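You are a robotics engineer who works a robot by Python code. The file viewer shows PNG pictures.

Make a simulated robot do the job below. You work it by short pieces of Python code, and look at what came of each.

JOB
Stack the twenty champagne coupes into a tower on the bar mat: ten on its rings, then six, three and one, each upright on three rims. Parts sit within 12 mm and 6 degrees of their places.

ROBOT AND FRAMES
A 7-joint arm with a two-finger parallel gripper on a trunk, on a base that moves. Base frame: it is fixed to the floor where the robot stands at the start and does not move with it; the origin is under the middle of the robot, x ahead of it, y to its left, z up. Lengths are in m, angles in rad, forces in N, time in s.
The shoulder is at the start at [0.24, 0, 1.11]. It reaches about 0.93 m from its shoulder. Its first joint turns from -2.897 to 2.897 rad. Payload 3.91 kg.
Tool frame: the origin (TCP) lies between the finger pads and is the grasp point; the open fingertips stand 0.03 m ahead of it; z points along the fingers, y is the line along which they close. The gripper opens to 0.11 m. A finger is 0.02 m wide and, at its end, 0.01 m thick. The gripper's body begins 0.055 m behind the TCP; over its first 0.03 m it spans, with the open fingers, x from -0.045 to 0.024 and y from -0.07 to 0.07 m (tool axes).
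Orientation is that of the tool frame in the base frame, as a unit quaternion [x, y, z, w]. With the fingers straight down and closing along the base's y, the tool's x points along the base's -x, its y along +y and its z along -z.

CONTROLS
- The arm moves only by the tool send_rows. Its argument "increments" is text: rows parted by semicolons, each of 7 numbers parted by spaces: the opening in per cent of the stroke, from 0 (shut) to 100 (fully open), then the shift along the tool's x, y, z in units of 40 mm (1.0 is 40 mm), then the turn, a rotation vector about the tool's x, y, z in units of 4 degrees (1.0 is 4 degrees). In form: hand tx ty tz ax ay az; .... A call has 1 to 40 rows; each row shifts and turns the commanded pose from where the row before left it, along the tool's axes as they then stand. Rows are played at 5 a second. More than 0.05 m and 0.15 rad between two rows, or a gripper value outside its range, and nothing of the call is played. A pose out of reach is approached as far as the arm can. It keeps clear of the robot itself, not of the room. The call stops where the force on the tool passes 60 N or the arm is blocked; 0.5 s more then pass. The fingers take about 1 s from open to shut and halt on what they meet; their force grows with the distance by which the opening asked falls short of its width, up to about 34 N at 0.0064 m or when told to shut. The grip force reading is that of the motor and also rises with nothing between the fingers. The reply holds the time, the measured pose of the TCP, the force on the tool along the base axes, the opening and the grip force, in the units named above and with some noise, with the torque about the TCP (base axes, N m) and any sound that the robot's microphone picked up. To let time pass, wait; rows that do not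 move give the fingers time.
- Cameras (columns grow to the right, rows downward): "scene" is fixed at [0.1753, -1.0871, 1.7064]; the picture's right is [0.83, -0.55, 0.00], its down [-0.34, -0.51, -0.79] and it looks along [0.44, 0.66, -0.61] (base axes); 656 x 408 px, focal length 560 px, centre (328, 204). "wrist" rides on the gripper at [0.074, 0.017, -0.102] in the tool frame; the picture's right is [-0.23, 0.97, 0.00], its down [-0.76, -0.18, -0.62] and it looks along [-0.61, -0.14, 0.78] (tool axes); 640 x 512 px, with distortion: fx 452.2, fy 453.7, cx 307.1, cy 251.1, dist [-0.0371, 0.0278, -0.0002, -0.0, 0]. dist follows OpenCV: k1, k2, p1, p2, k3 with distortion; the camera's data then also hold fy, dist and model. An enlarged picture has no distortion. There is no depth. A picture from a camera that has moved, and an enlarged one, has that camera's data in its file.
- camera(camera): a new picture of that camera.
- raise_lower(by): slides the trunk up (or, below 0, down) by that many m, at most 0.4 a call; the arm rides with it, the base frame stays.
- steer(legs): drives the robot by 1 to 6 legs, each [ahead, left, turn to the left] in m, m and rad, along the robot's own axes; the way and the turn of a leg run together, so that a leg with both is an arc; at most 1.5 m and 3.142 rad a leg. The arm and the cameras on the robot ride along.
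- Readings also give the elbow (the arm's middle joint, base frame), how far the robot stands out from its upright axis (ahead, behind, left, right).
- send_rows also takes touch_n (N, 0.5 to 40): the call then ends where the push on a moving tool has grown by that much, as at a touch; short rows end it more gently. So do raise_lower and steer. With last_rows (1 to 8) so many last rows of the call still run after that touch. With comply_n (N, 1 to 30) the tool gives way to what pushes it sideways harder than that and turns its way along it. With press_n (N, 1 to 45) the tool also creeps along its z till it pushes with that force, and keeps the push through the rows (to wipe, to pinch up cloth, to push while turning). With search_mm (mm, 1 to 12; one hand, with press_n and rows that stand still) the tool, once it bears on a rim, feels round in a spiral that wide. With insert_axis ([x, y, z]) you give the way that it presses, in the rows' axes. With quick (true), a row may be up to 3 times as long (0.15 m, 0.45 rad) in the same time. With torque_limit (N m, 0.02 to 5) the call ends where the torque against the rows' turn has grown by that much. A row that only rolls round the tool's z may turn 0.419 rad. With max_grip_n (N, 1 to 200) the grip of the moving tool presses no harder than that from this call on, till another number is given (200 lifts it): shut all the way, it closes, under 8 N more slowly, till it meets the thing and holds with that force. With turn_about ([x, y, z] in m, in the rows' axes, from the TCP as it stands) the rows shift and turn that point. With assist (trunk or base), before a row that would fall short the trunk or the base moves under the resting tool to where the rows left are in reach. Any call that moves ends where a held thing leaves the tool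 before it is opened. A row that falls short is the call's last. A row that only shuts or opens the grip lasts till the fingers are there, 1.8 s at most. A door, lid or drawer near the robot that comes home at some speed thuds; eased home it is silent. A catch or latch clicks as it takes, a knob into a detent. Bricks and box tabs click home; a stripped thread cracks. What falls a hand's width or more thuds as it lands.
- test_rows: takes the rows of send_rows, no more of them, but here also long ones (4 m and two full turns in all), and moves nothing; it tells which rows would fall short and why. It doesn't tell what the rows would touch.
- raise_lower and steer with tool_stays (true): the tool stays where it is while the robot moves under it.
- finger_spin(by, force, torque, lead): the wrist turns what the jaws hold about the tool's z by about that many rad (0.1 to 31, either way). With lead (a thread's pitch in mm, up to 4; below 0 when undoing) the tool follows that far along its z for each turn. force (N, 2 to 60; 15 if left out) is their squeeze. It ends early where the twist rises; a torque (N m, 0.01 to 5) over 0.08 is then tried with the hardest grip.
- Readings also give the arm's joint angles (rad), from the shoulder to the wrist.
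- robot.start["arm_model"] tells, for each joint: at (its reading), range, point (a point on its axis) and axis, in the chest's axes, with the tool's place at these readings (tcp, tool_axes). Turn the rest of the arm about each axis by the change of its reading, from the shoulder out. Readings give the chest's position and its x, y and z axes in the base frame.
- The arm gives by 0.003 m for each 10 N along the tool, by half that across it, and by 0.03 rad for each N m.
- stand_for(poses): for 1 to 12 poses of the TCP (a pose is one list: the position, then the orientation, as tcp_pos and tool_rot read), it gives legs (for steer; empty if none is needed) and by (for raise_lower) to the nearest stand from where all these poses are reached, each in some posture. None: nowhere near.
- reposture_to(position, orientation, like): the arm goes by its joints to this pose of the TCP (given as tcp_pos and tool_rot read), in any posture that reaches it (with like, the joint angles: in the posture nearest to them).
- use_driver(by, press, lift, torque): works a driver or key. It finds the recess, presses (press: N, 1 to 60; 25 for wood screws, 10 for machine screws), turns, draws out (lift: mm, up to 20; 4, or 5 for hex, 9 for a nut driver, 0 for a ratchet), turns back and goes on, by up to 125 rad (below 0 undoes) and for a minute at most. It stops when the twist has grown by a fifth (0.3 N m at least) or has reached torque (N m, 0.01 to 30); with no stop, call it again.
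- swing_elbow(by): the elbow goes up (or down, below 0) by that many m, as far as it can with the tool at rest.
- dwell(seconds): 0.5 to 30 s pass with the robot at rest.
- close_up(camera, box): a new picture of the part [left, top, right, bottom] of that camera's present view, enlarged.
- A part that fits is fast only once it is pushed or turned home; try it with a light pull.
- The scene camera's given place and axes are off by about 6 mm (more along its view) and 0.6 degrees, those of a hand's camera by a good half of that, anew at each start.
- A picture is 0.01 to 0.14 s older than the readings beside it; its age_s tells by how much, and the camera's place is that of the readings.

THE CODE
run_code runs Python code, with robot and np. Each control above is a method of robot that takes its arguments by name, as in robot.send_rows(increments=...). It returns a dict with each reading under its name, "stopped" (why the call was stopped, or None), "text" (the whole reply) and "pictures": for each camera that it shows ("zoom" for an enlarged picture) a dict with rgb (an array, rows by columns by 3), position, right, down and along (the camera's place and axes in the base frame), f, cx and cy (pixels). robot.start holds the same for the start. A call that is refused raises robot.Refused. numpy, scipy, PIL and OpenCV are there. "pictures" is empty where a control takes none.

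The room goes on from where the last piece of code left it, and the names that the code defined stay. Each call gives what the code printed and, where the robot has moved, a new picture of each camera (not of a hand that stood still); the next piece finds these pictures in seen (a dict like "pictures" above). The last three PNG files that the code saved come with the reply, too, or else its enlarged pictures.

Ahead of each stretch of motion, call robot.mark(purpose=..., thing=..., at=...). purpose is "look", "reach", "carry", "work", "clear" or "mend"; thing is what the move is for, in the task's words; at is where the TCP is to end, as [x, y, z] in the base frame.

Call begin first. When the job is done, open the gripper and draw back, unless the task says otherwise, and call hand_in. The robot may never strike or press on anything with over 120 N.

Request:
begin()

```text
The code runs in /workdir/runs/start0.
t: 0.0
tcp_pos: [0.4544, 0.3204, 1.0449]
tool_rot: [0.0, 1.0, 0.0, 0.0]
force: [0.3, 0.4, 0.0]
moment: [0.02, 0.05, -0.01]
width: 0.11
grip_force: 0.0
joint angles: [0.033, 1.538, -1.147, 2.131, -1.363, 1.944, -1.011]
elbow: [0.6007, 0.0193, 1.1135]
trunk travel left (down, up): [-0.625, 0.057]
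robot x, y, heading: [-0.0002, -0.0001, 0.003]
stands out: [0.666, 0.34, 0.39, 0.34]
chest position: [0.14, -0.0004, 1.1096]
chest axes: [[1.0, 0.0, 0.0], [0.0, 1.0, 0.0], [0.0, 0.0, 1.0]]
at 0 s; pictures: scene, wrist
```

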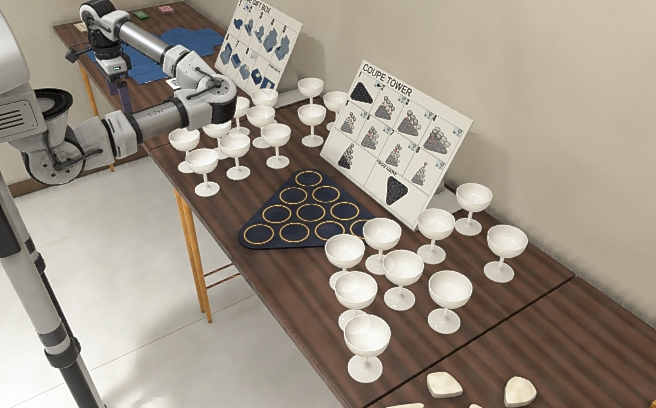

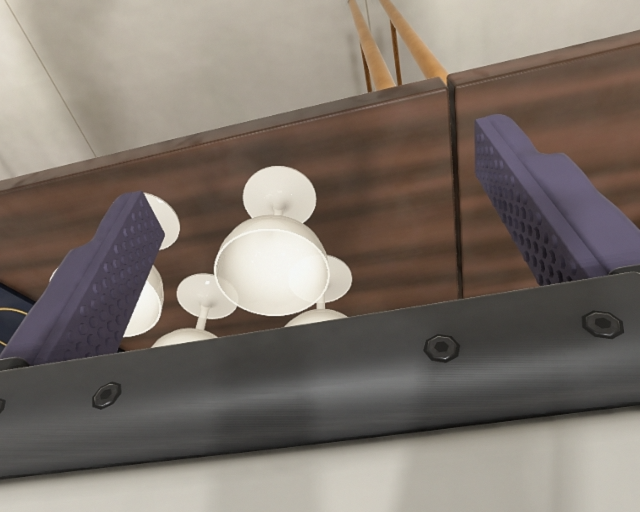

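```python
import json
print(robot.start.keys())
print(robot.start["arm_model"])
for k,v in robot.start["pictures"].items():
    print(k,{a:b for a,b in v.items() if a!='rgb'})
r=robot.close_up(camera="scene",box=[315,50,485,235])
print(r['text'])
from PIL import Image
Image.fromarray(r['pictures']['zoom']['rgb']).save('card.png')
r=robot.close_up(camera="scene",box=[150,60,360,210])
Image.fromarray(r['pictures']['zoom']['rgb']).save('left.png')
r=robot.close_up(camera="scene",box=[300,170,550,400])
Image.fromarray(r['pictures']['zoom']['rgb']).save('right.png')
print({a:b for a,b in r['pictures']['zoom'].items() if a!='rgb'}, r['pictures']['zoom']['rgb'].shape)
```

```text
dict_keys(['stopped', 'text', 't', 'tcp_pos', 'tool_rot', 'force', 'moment', 'width', 'grip_force', 'joint angles', 'elbow', 'trunk travel left (down, up)', 'robot x, y, heading', 'stands out', 'chest position', 'chest axes', 'pictures', 'arm_model'])
{'at': [0.03316, 1.53851, -1.14703, 2.13087, -1.36397, 1.94482, -1.01107], 'range': [[-2.86234, 2.86234], [-1.15192, 2.16421], [-2.56563, 2.56563], [0.03491, 2.56563], [-2.86234, 2.86234], [-2.00713, 2.00713], [-3.00197, 3.00197]], 'point': [[0.1, 0.0, 0.1], [0.1, 0.0, 0.0], [0.2079, -0.0036, -0.0035], [0.4611, 0.0202, 0.0029], [0.4349, 0.1272, 0.0517], [0.314, 0.3203, 0.1412], [0.314, 0.3203, 0.0712]], 'axis': [[0.0, 0.0, -1.0], [-0.0332, -0.9994, 0.0], [0.9989, -0.0332, -0.0323], [0.0158, -0.412, 0.911], [-0.4939, 0.789, 0.3654], [-0.8476, -0.5306, 0.0002], [-0.0002, -0.0001, -1.0]], 'slides': [False, False, False, False, False, False, False], 'tcp': [0.314, 0.3203, -0.0638], 'tool_axes': [[-1.0, 0.0004, 0.0002], [0.0004, 1.0, -0.0001], [-0.0002, -0.0001, -1.0]]}
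scene {'position': array([ 0.1753, -1.0871,  1.7064]), 'right': array([ 0.8321, -0.5547,  0.    ]), 'down': array([-0.3384, -0.5076, -0.7924]), 'along': array([ 0.4395,  0.6593, -0.61  ]), 'f': 560.5, 'cx': 328.0, 'cy': 204.0, 'age_s': 0.029}
wrist {'position': array([0.3792, 0.3372, 1.1472]), 'right': array([2.273e-01, 9.739e-01, 5.000e-04]), 'down': array([ 0.762 , -0.1781,  0.6226]), 'along': array([ 0.6063, -0.1411, -0.7825]), 'f': 452.2, 'cx': 307.1, 'cy': 251.1, 'fy': 453.7, 'dist': array([-0.0371,  0.0278, -0.0002, -0.    ,  0.    ]), 'model': 'radial', 'age_s': 0.034}
2.21 times; it has an f, cx and cy of its own
{'position': array([ 0.1753, -1.0871,  1.7064]), 'right': array([ 0.8321, -0.5547,  0.    ]), 'down': array([-0.3384, -0.5076, -0.7924]), 'along': array([ 0.4395,  0.6593, -0.61  ]), 'f': 994.3, 'cx': 155.9, 'cy': 60.3, 'age_s': 0.029} (408, 656, 3)
at 0 s; pictures: card.png, left.png, right.png
```

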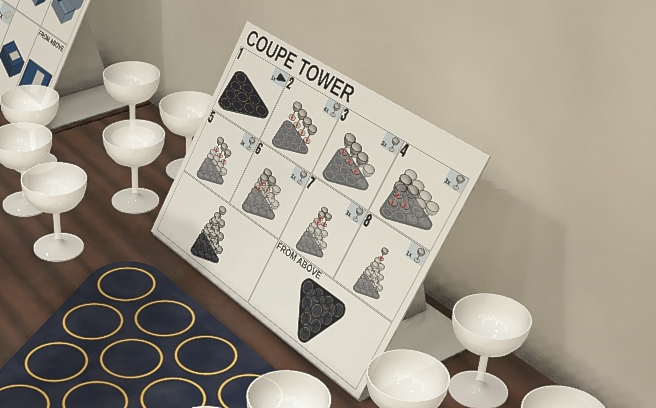

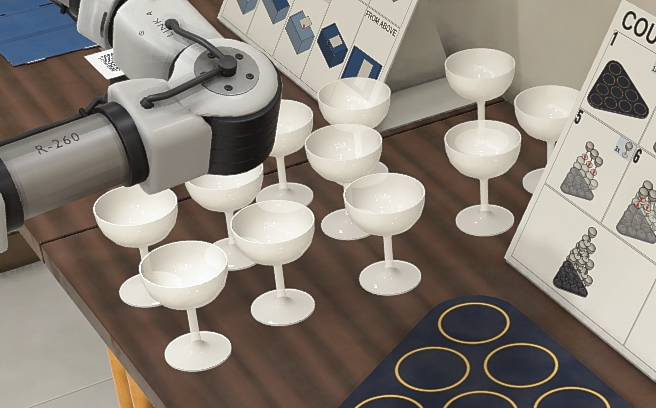

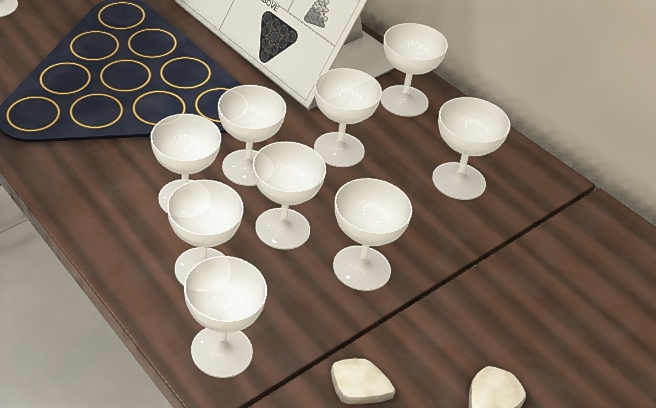

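```python
def zoom(cam,box,name=None,scale=1):
    r=robot.close_up(camera=cam,box=list(box))
    p=r['pictures']['zoom']
    if name:
        im=Image.fromarray(p['rgb'])
        if scale!=1: im=im.resize((int(im.width*scale),int(im.height*scale)),Image.LANCZOS)
        im.save(name)
    return p
zoom('scene',[335,62,435,125],'a.png',2)
zoom('scene',[385,95,485,160],'b.png',2)
zoom('scene',[325,105,450,210],'c.png',2)
```

```text
at 0 s; pictures: a.png, b.png, c.png
```

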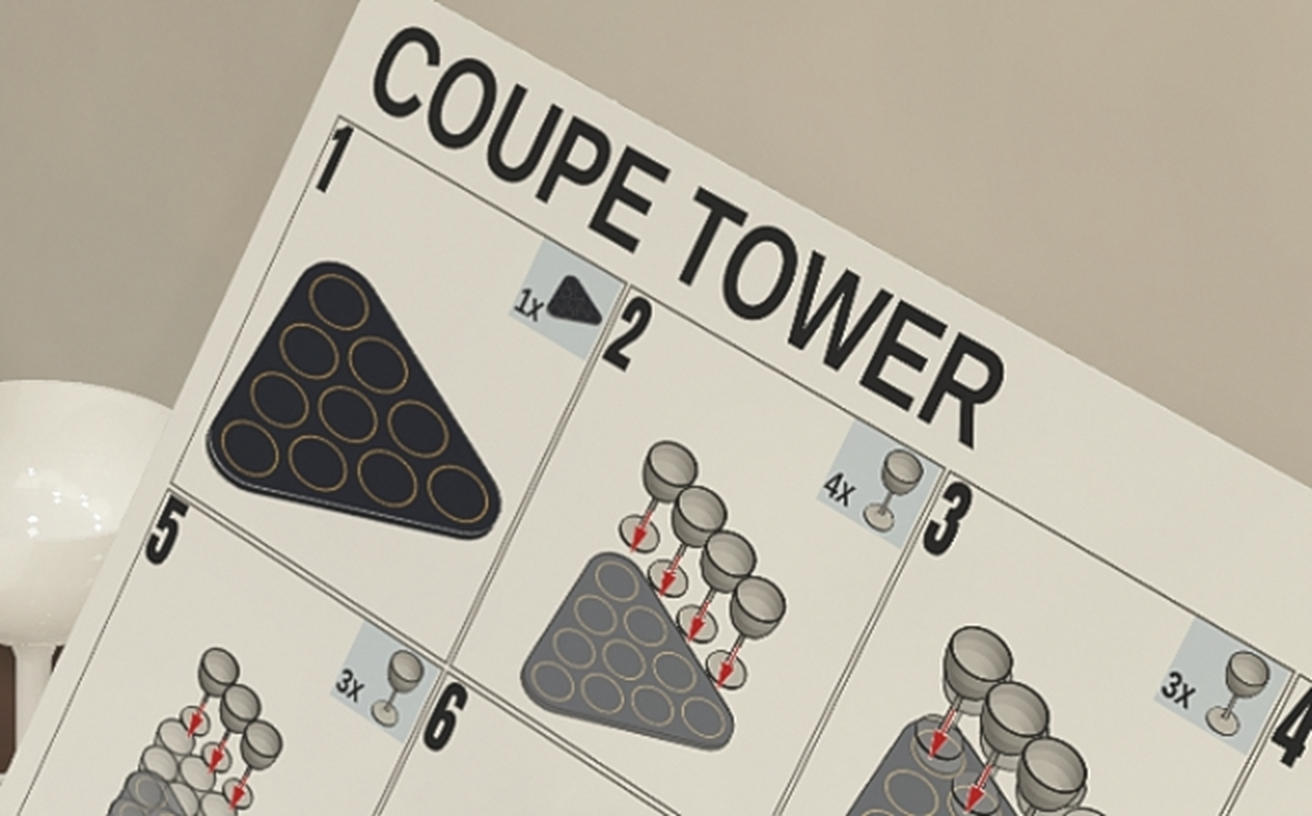

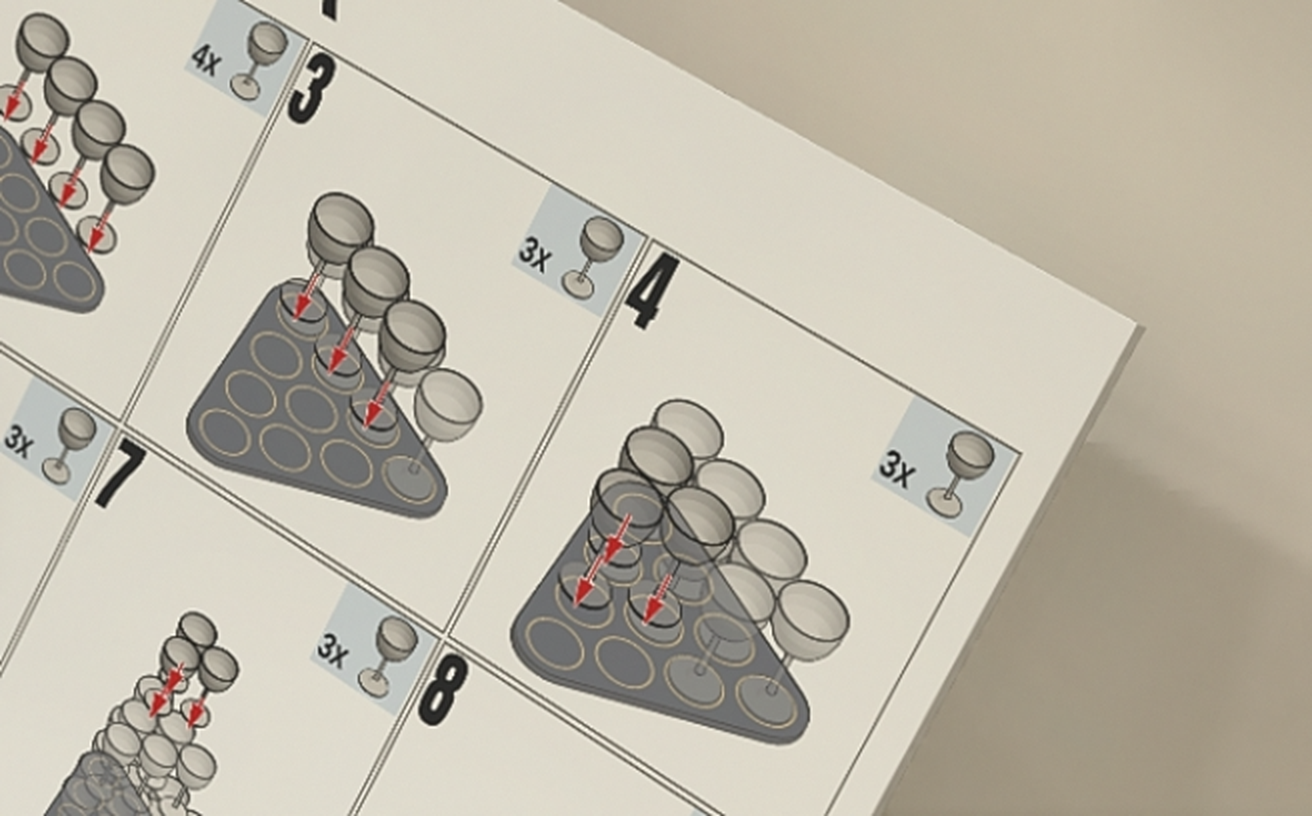

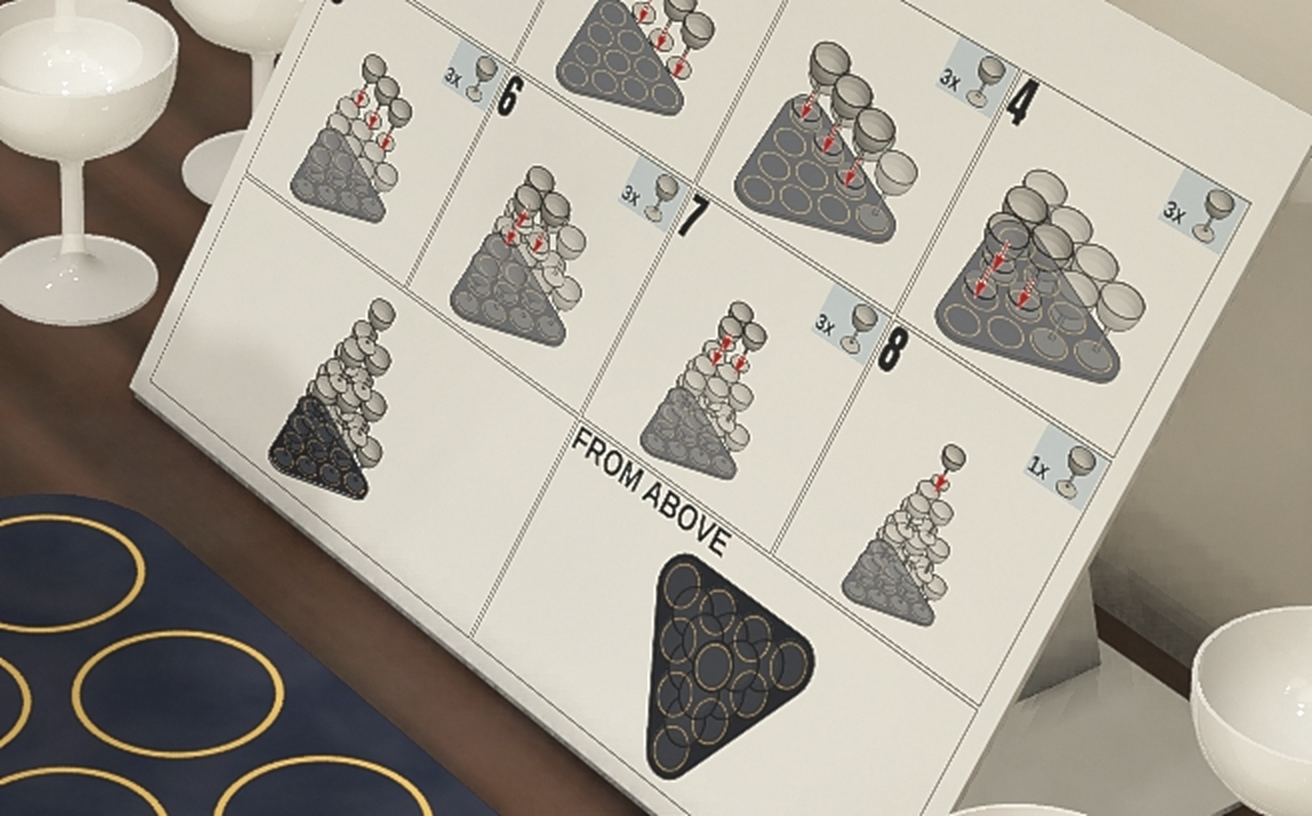

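```python
Z={}
Z['mat']=zoom('scene',[232,160,392,260],'a.png',2)
Z['l1']=zoom('scene',[160,110,300,200],'b.png',2)
Z['w']=zoom('wrist',[130,150,380,350],'c.png',2)
for k,p in Z.items(): print(k,p['f'],p['cx'],p['cy'],p['rgb'].shape)
```

```text
mat 2286.8 393.3 179.5 (408, 656, 3)
l1 2540.9 772.3 426.1 (408, 656, 3)
w 1151.5 453.8 258.6 (512, 640, 3)
at 0 s; pictures: a.png, b.png, c.png
```

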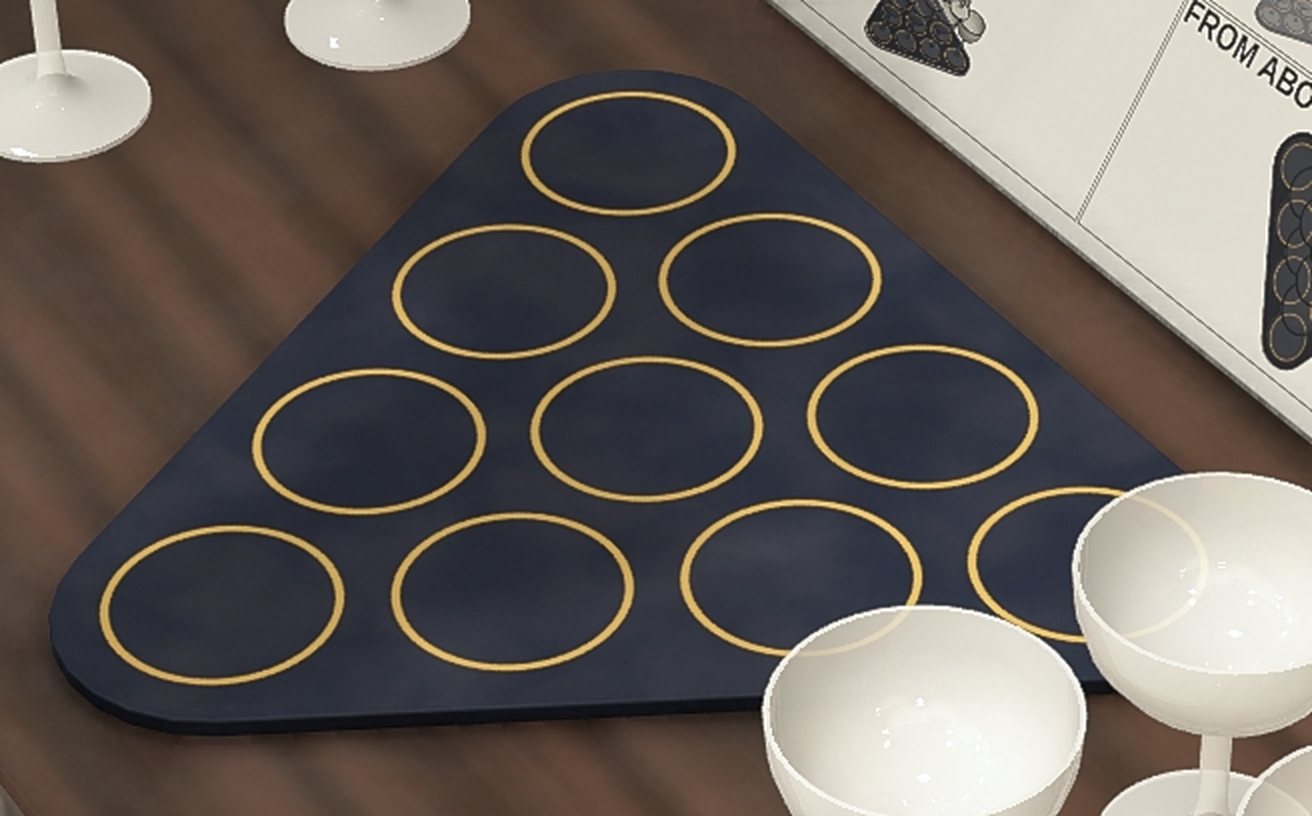

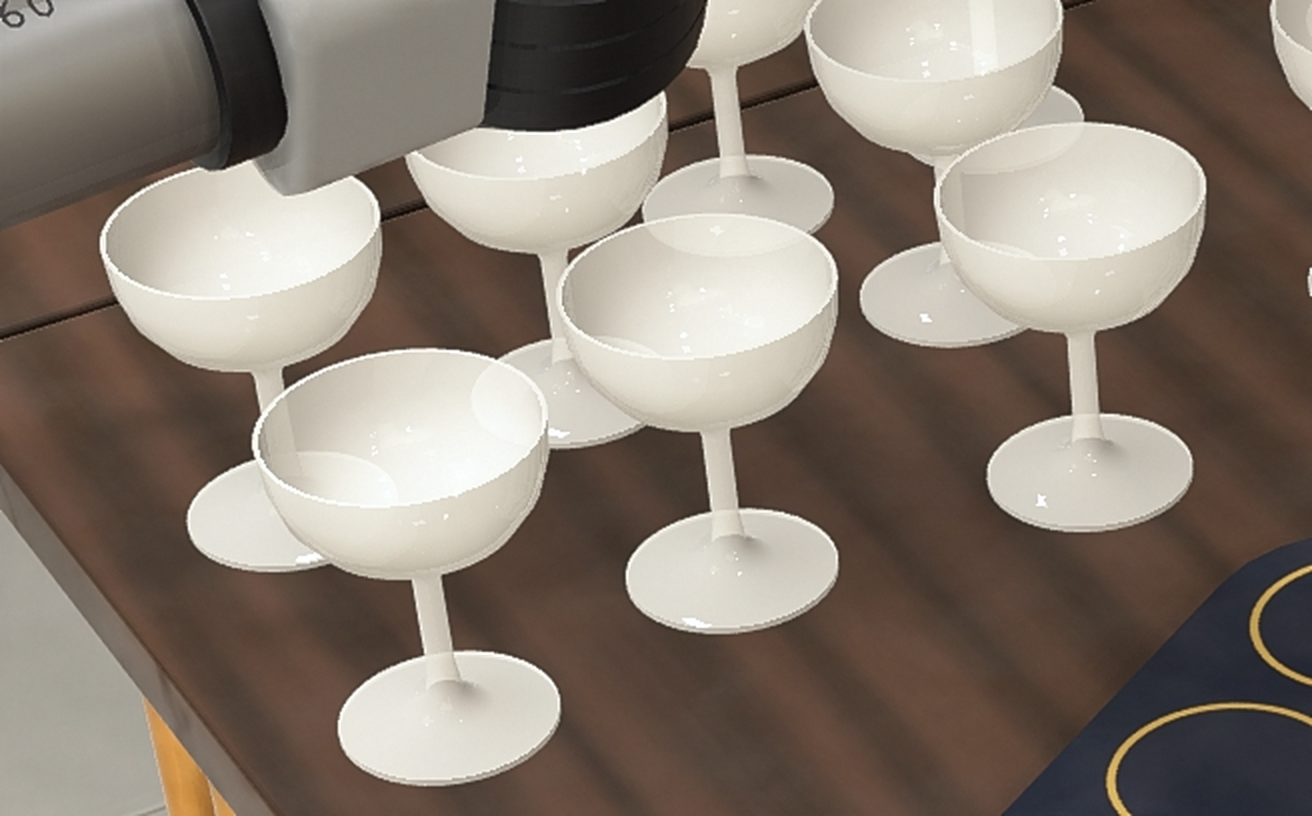

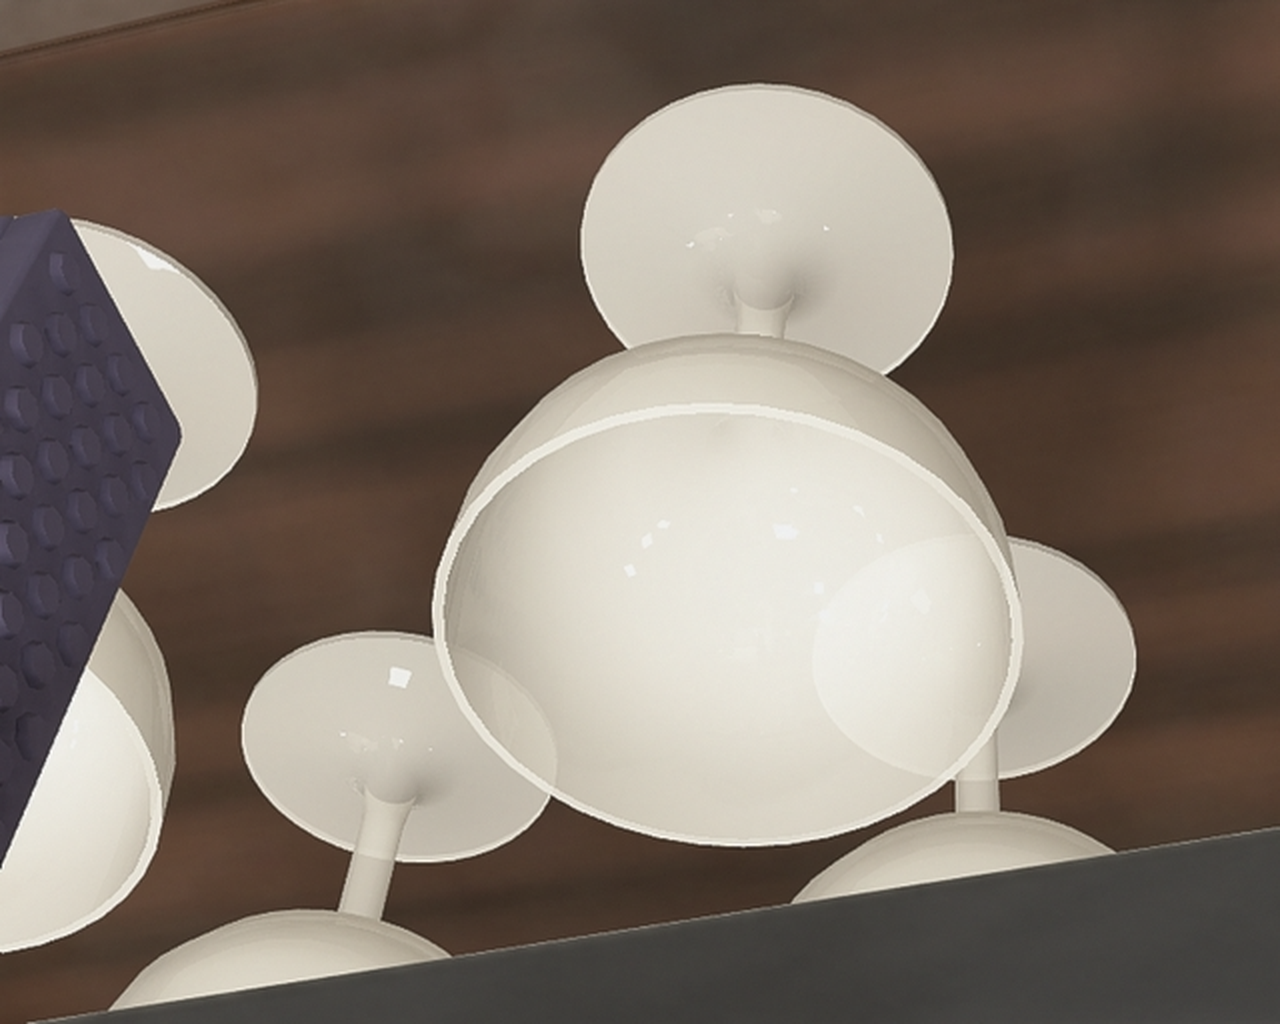

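```python
import cv2
from scipy.optimize import least_squares
from scipy.spatial.transform import Rotation as Rot
from scipy import ndimage
def ray(p,u,v):
    x=(u-p['cx'])/p['f']; y=(v-p['cy'])/p.get('fy',p['f'])
    if 'dist' in p:
        k1,k2=p['dist'][:2]; x0,y0=x,y
        for _ in range(8):
            r2=x*x+y*y; s=1+k1*r2+k2*r2*r2; x=x0/s; y=y0/s
    d=np.array(p['along'])+x*np.array(p['right'])+y*np.array(p['down'])
    return np.array(p['position']),d/np.linalg.norm(d)
def proj(p,X):
    X=np.atleast_2d(X)-np.array(p['position'])
    z=X@p['along']; x=X@p['right']/z; y=X@p['down']/z
    if 'dist' in p:
        k1,k2=p['dist'][:2]; r2=x*x+y*y; s=1+k1*r2+k2*r2*r2; x=x*s;y=y*s
    return np.stack([p['cx']+p['f']*x,p['cy']+p.get('fy',p['f'])*y],1)
def onz(p,u,v,z):
    o,d=ray(p,u,v); return o+d*(z-o[2])/d[2]
def tri(rs):
    A=np.zeros((3,3));b=np.zeros(3)
    for o,d in rs:
        M=np.eye(3)-np.outer(d,d);A+=M;b+=M@o
    X=np.linalg.solve(A,b)
    return X,[np.linalg.norm(np.cross(X-o,d)) for o,d in rs]
print('foot',tri([ray(Z['l1'],292/2,511/2),ray(Z['w'],767/2,245/2)]))
print('rim',tri([ray(Z['l1'],240/2,230/2),ray(Z['w'],728/2,625/2)]))
print('foot2',tri([ray(Z['l1'],732/2,570/2),ray(Z['w'],400/2,746/2)]))
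print('foot3',tri([ray(Z['l1'],572/2,392/2),ray(Z['w'],975/2,657/2)]))
```

```text
foot (array([0.58970869, 0.26374436, 0.79777466]), [np.float64(0.004727807299777427), np.float64(0.004727807299777454)])
rim (array([0.58948086, 0.26327632, 0.90111893]), [np.float64(0.004955259937339457), np.float64(0.004955259937339385)])
foot2 (array([0.69227772, 0.15496688, 0.79729596]), [np.float64(0.004785880675276547), np.float64(0.004785880675276562)])
foot3 (array([0.69558033, 0.27925792, 0.79667497]), [np.float64(0.004606636150662249), np.float64(0.0046066361506623505)])
at 0 s; pictures: none, as the robot has not moved
```

```python
ZT=0.795
p=Z['mat']; im=p['rgb'].astype(float)
gold=(im[...,0]-im[...,2]>50)&(im[...,0]>170)
vs,us=np.nonzero(gold)
def onz_many(p,uv,z): return np.array([onz(p,u,v,z) for u,v in uv])
P=onz_many(p,np.c_[us,vs],ZT+0.004)[:,:2]
guess=[(628,153),(770,280),(922,416),(1088,563),(504,291),(646,429),(801,578),(369,441),(513,591),(222,605)]
rings=[]
for g in guess:
    c=onz(p,g[0]/2,g[1]/2,ZT+0.004)[:2]; r=0.037
    for tol in (0.006,0.004,0.003):
        m=abs(np.linalg.norm(P-c,axis=1)-r)<tol
        s=least_squares(lambda q:np.linalg.norm(P[m]-q[:2],axis=1)-q[2],[*c,r]); c=s.x[:2];r=s.x[2]
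    rings.append(c);print(c.round(4),round(r,4),m.sum())
rings=np.array(rings)
print([np.linalg.norm(rings[i]-rings[j]).round(4) for i,j in [(0,1),(1,2),(2,3),(0,4),(4,7),(7,9),(9,8),(8,6),(6,3)]])
Z['l2']=zoom('scene',[220,70,360,160],'a.png',2)
Z['r1']=zoom('scene',[315,205,485,315],'b.png',2)
Z['r2']=zoom('scene',[315,265,505,390],'c.png',2)
Z['r3']=zoom('scene',[395,175,575,290])
```

```text
[0.8486 0.022 ] 0.0357 586
[ 0.8488 -0.0663] 0.0357 682
[ 0.8489 -0.1546] 0.0357 834
[ 0.8492 -0.2431] 0.0358 523
[ 0.7718 -0.0227] 0.0358 663
[ 0.772 -0.111] 0.0358 759
[ 0.7722 -0.1993] 0.0358 742
[ 0.6952 -0.0674] 0.0357 770
[ 0.6954 -0.1556] 0.0357 895
[ 0.6186 -0.1121] 0.0357 872
[np.float64(0.0883), np.float64(0.0883), np.float64(0.0885), np.float64(0.0889), np.float64(0.0887), np.float64(0.0887), np.float64(0.0883), np.float64(0.0884), np.float64(0.0885)]
at 0 s; pictures: a.png, b.png, c.png
```

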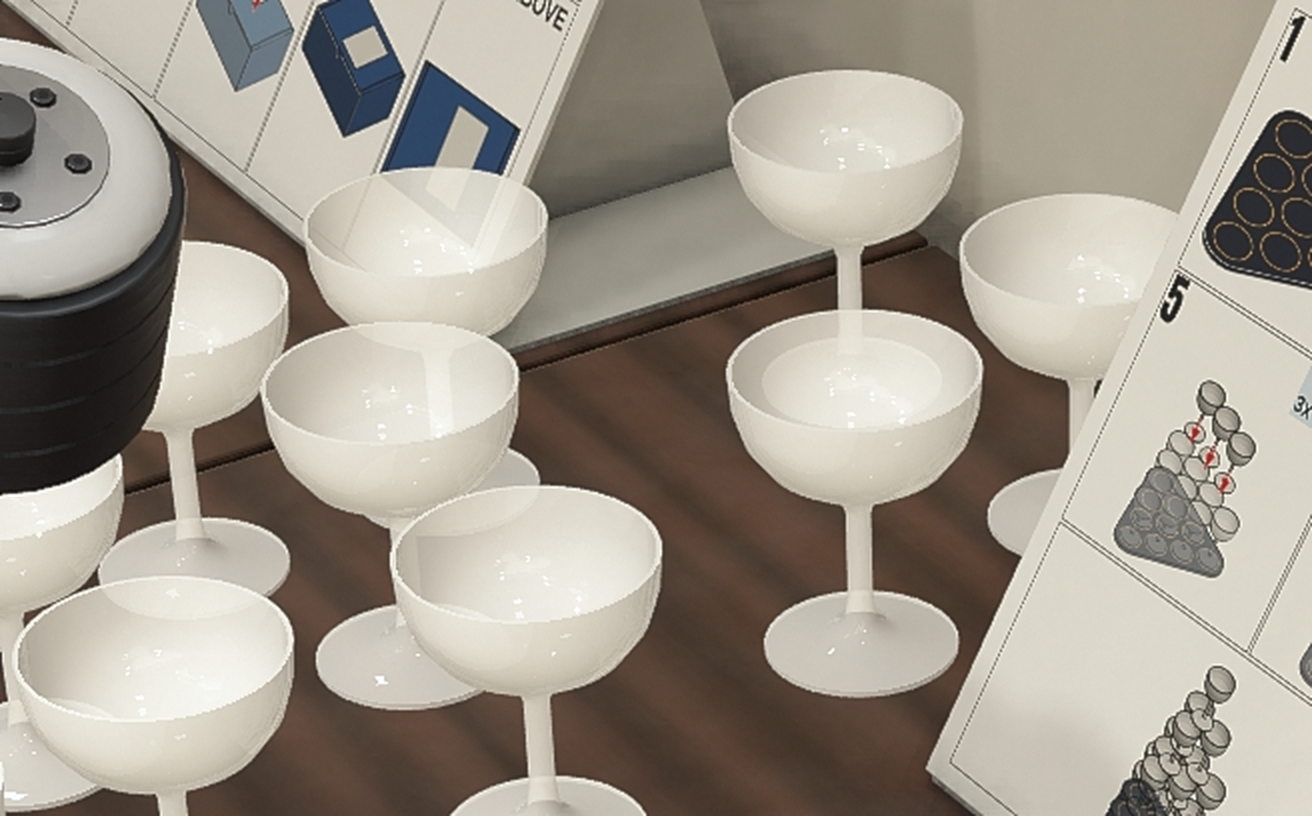

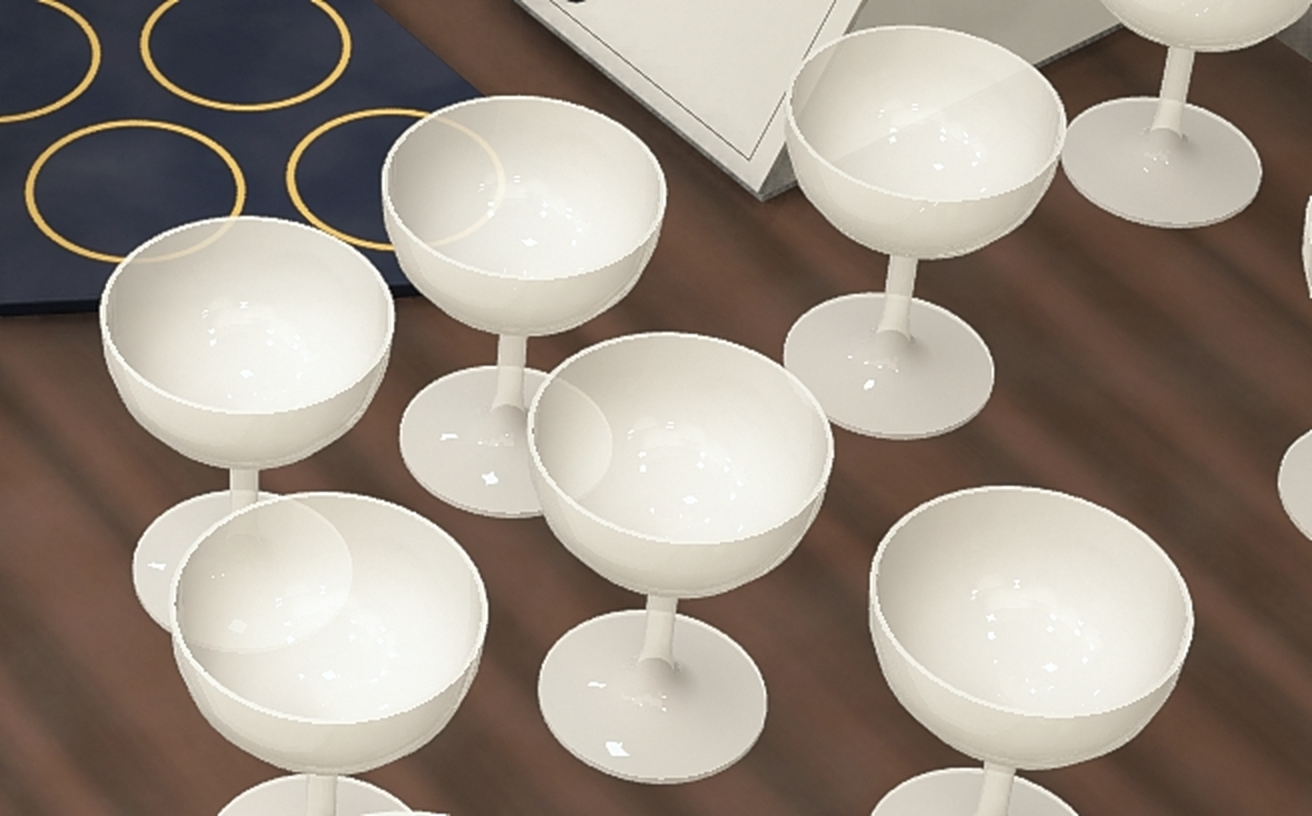

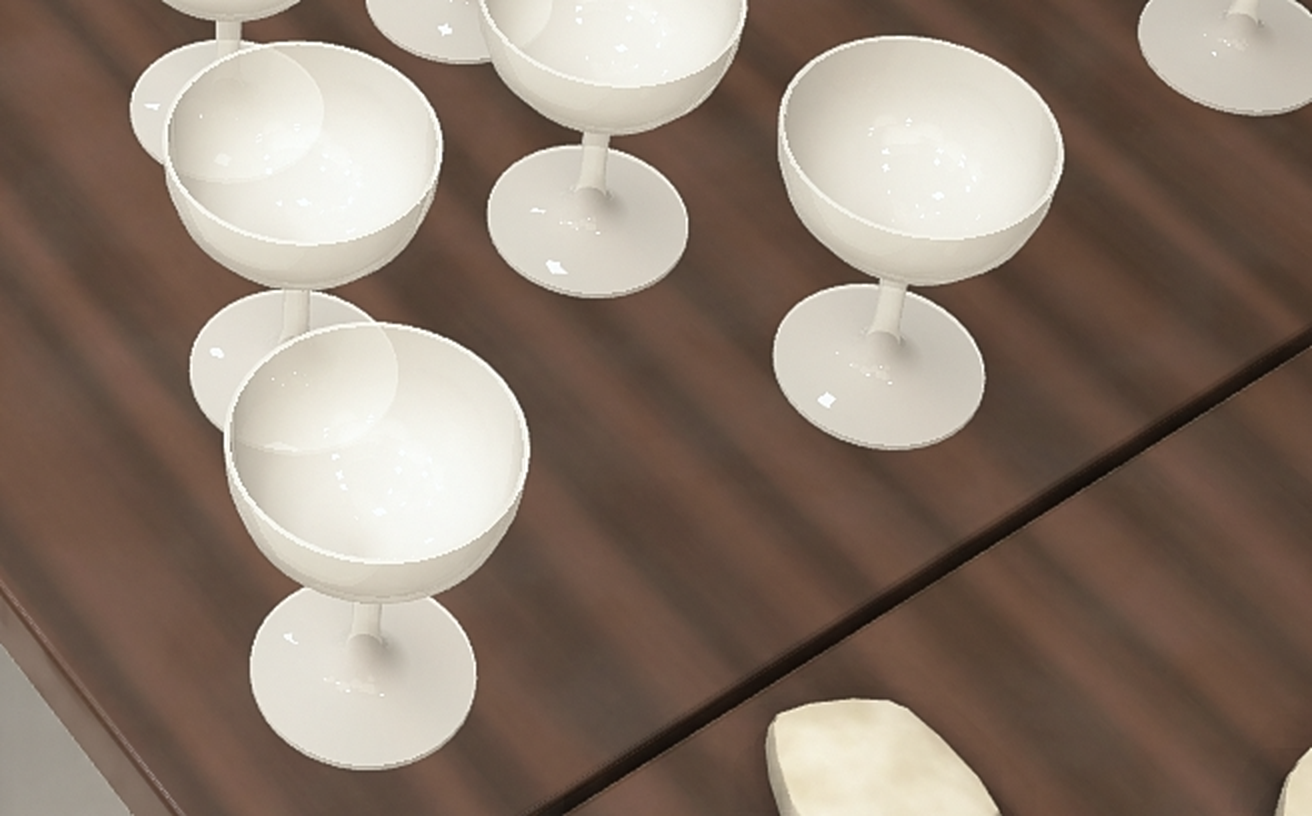

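```python
from PIL import ImageDraw
g=[('l1',400,428),('l1',240,230),('l1',697,286),('l1',535,110),('l1',1070,191),('l2',390,382),('l2',165,300),('l2',426,222),('l2',854,369),('l2',845,121),('l2',1082,249),
   ('r2',377,442),('r2',304,143),('r1',248,313),('r1',525,187),('r1',680,437),('r2',921,137),('r1',926,113)]
H=0.105
C0=[onz(Z[k],u/2,v/2,ZT+H)[:2] for k,u,v in g]
S=robot.start['pictures']['scene']
C0+= [onz(S,474,193,ZT+H)[:2],onz(S,507,237,ZT+H)[:2]]
C0=np.array(C0)
def circ(c,r,z,n=72):
    a=np.arange(n)*2*np.pi/n
    return np.c_[c[0]+r*np.cos(a),c[1]+r*np.sin(a),np.full(n,z)]
def gray(p):
    if '_g' not in p: p['_g']=ndimage.gaussian_filter(p['rgb'].astype(float)[...,2],0.7)
    return p['_g']
def edges(p,c,r,z,w=4,n=120,sign=-1,thr=4):
    X=circ(c,r,z,n); uv=proj(p,X); t=np.roll(uv,-1,0)-np.roll(uv,1,0)
    nn=np.c_[t[:,1],-t[:,0]]; nn/=np.linalg.norm(nn,axis=1)[:,None]
    nn*=np.sign(((uv-uv.mean(0))*nn).sum(1))[:,None]
    s=np.arange(-w,w+.01,.25); G=gray(p); out=[]
    for q,m in zip(uv,nn):
        pts=q+s[:,None]*m
        if pts.min()<1 or pts[:,0].max()>G.shape[1]-2 or pts[:,1].max()>G.shape[0]-2: continue
        v=ndimage.map_coordinates(G,[pts[:,1],pts[:,0]],order=1)
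        d=sign*(v[4:]-v[:-4]); i=d.argmax()
        if d[i]>thr and 0<i<len(d)-1:
            lo=max(0,i-3);hi=min(len(d),i+4); ww=np.clip(d[lo:hi]-d[i]*.5,0,None)
            out.append([*(q+m*(s[2:-2][lo:hi]*ww).sum()/ww.sum()),d[i]])
    return np.array(out).reshape(-1,3)
def fitc(p,c,r,z,ws=(6,3,2),free_r=False,thr=4):
    c=np.array(c,float)
    for w in ws:
        E=edges(p,c,r,z,w,thr=thr)
        if len(E)<10: return c,r,E,9
        P=onz_many(p,E[:,:2],z)[:,:2]
        if free_r:
            s=least_squares(lambda q:np.linalg.norm(P-q[:2],axis=1)-q[2],[*c,r],loss='cauchy',f_scale=0.0004);c=s.x[:2];r=s.x[2]
        else:
            s=least_squares(lambda q:np.linalg.norm(P-q,axis=1)-r,c,loss='cauchy',f_scale=0.0004);c=s.x
    res=np.linalg.norm(P-c,axis=1)-r
    return c,r,E[abs(res)<0.0008],np.median(abs(res))
def czoom(cam,p0,c,z,half):
    uv=proj(p0,[c[0],c[1],z])[0]
    return zoom(cam,[int(uv[0]-half*1.6),int(uv[1]-half),int(uv[0]+half*1.6),int(uv[1]+half)])
ZC=[];C1=[]
for i,c in enumerate(C0):
    p=czoom('scene',S,c,ZT+0.055,42); ZC.append(p)
    cr,rr,E,e=fitc(p,c,0.043,ZT+H,free_r=True)
    cf,rf,E2,e2=fitc(p,cr,0.033,ZT+0.001,ws=(8,4,2),free_r=True,thr=15)
    C1.append(cr)
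    print(i,cr.round(4),round(rr,4),len(E),round(e*1e3,2),'|',((cf-cr)*1e3).round(1),round(rf,4),len(E2),round(e2*1e3,2))
C1=np.array(C1)
D=np.linalg.norm(C1[:,None]-C1[None],axis=2)+np.eye(20)
print(D.min(1).round(3))
```

```text
0 [0.5914 0.14  ] 0.0425 118 0.14 | [ 0.1 -1.9] 0.0345 98 0.32
1 [0.5961 0.2728] 0.0425 96 0.17 | [ 1.6 -2.3] 0.0354 58 0.2
2 [0.6987 0.1637] 0.0426 119 0.16 | [-0.2 -1.9] 0.0346 94 0.33
3 [0.7015 0.2891] 0.0431 53 0.14 | [-0.1 -2.8] 0.0349 34 0.17
4 [0.8212 0.1504] 0.0427 117 0.2 | [-0.4 -2.1] 0.0347 92 0.3
5 [0.8389 0.2728] 0.0426 109 0.17 | [ 0.4 -2.6] 0.0352 67 0.26
6 [0.8027 0.3682] 0.0427 55 0.15 | [ 0.4 -1. ] 0.0335 68 0.18
7 [0.9046 0.3693] 0.0425 92 0.13 | [-1.3 -0.7] 0.035 25 0.1
8 [0.9712 0.1947] 0.0427 102 0.19 | [-0.8 -2.3] 0.0349 85 0.35
9 [1.0692 0.3554] 0.0425 93 0.14 | [0. 0.] 0.033 0 9000.0
10 [1.0833 0.2246] 0.0425 74 0.22 | [ 1.5 -4.5] 0.037 44 0.12
11 [ 0.6035 -0.5728] 0.0426 118 0.1 | [-0.2 -0.9] 0.0338 99 0.19
12 [ 0.6536 -0.4685] 0.0426 117 0.1 | [ 0.1 -1.1] 0.034 63 0.15
13 [ 0.7024 -0.3614] 0.0426 118 0.11 | [ 0.5 -1.9] 0.0347 52 0.12
14 [ 0.8042 -0.3608] 0.0427 118 0.12 | [ 0.1 -1.8] 0.0346 69 0.2
15 [ 0.7736 -0.4703] 0.0426 119 0.09 | [-0.4 -1.1] 0.0342 108 0.26
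16 [ 0.8113 -0.5709] 0.0427 118 0.08 | [-0.5 -1. ] 0.0341 105 0.23
17 [ 0.9283 -0.4013] 0.0427 112 0.13 | [-0.9 -1.2] 0.0344 87 0.28
18 [ 1.0747 -0.3762] 0.0428 119 0.13 | [-1.  -1.3] 0.0346 95 0.3
19 [ 1.0173 -0.5326] 0.0428 117 0.11 | [-0.9 -1.2] 0.0344 99 0.29
[0.11  0.107 0.11  0.107 0.123 0.102 0.102 0.102 0.116 0.131 0.116 0.116
 0.116 0.102 0.102 0.107 0.107 0.131 0.149 0.159]
at 0 s; pictures: 032_zoom.png, 033_zoom.png, 034_zoom.png
```

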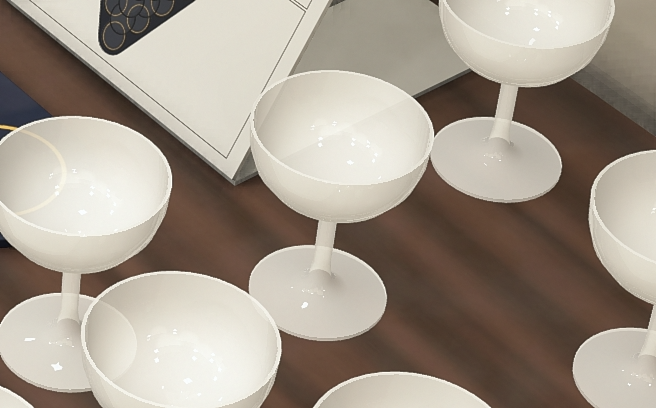

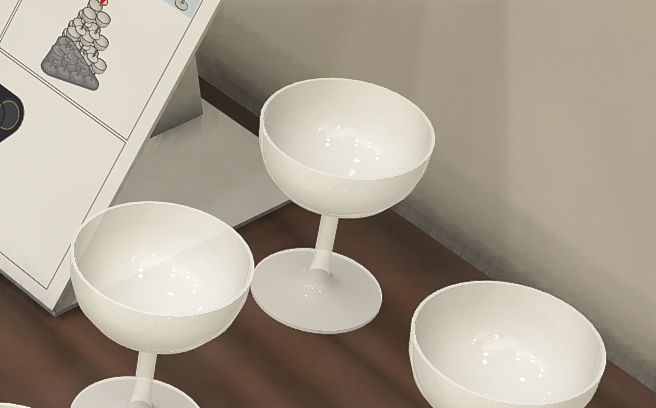

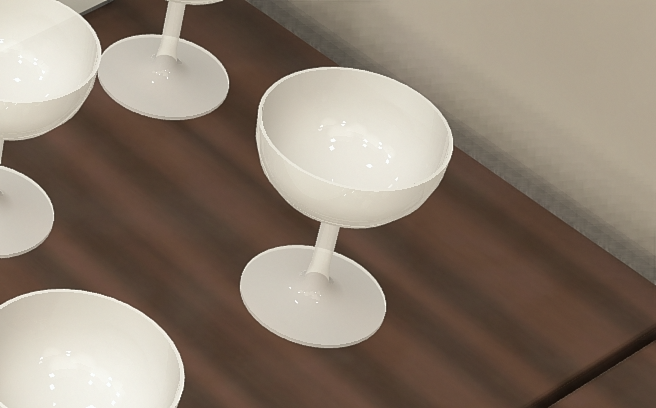

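```python
# environment
for n,uv in dict(card_bl=(319.5,156),card_br=(415,231),tab_fl=(148,152),tab_f2=(330,385),tab_br=(576,277),tab_bl=(321,97)).items(): print(n,onz(S,*uv,ZT).round(3))
for n,uv in dict(leg=(210,322),leg2=(110,170)).items(): print(n,onz(S,*uv,0).round(3))
bl=onz(S,319.5,156,ZT);br=onz(S,415,231,ZT)
for uv,y in (((363,60),bl[1]),((473,120),br[1])):
    o,d=ray(S,*uv); print('card top',(o+d*(y-o[1])/d[1]).round(3))
AM=robot.start['arm_model']
q0=np.array(AM['at']);PT=np.array(AM['point']);AX=np.array(AM['axis']);AX/=np.linalg.norm(AX,axis=1)[:,None];RG=np.array(AM['range'])
T0R=np.array(AM['tool_axes']).T;T0=np.array(AM['tcp'])
def fk(q):
    R=np.eye(3);t=np.zeros(3);pts=[];axs=[]
    for i in range(7):
        pts.append(R@PT[i]+t);axs.append(R@AX[i])
        Ri=Rot.from_rotvec(AX[i]*(q[i]-q0[i])).as_matrix()
        t=R@(PT[i]-Ri@PT[i])+t;R=R@Ri
    return R@T0+t,R@T0R,np.array(pts),np.array(axs)
for q in ([0,0,0,0,0,0,0],[0,0.6,0,1.6,0,0.94,0]):
    a=fk(np.array(q));print(q,a[0].round(3),'\n',a[1].round(2),'\n',a[2].round(3))
zoom('wrist',[440,90,640,300],'a.png',1.6)
zoom('wrist',[0,170,220,380],'b.png',1.6)
zoom('scene',[55,0,215,125],'c.png',2)
```

```text
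card_bl [0.942 0.108 0.795]
card_br [ 0.952 -0.315  0.795]
tab_fl [0.521 0.416 0.795]
tab_f2 [ 0.526 -0.568  0.795]
tab_br [ 1.151 -0.643  0.795]
tab_bl [1.156 0.429 0.795]
leg [0.599 0.383 0.   ]
leg2 [0.589 1.664 0.   ]
card top [1.091 0.108 1.063]
card top [ 1.095 -0.315  1.066]
[0, 0, 0, 0, 0, 0, 0] [ 0.1    0.    -0.925] 
 [[-1.  0.  0.]
 [ 0.  1.  0.]
 [-0.  0. -1.]] 
 [[ 0.1    0.     0.1  ]
 [ 0.1    0.     0.   ]
 [ 0.1   -0.    -0.108]
 [ 0.135 -0.    -0.36 ]
 [ 0.1    0.    -0.475]
 [ 0.1   -0.    -0.72 ]
 [ 0.1    0.    -0.79 ]]
[0, 0.6, 0, 1.6, 0, 0.94, 0] [ 0.644 -0.     0.111] 
 [[ 1.  0.  0.]
 [-0.  1. -0.]
 [-0.  0.  1.]] 
 [[ 0.1    0.     0.1  ]
 [ 0.1    0.     0.   ]
 [ 0.161 -0.    -0.089]
 [ 0.332 -0.    -0.277]
 [ 0.446 -0.    -0.238]
 [ 0.644 -0.    -0.094]
 [ 0.644 -0.    -0.024]]
at 0 s; pictures: a.png, b.png, c.png
```

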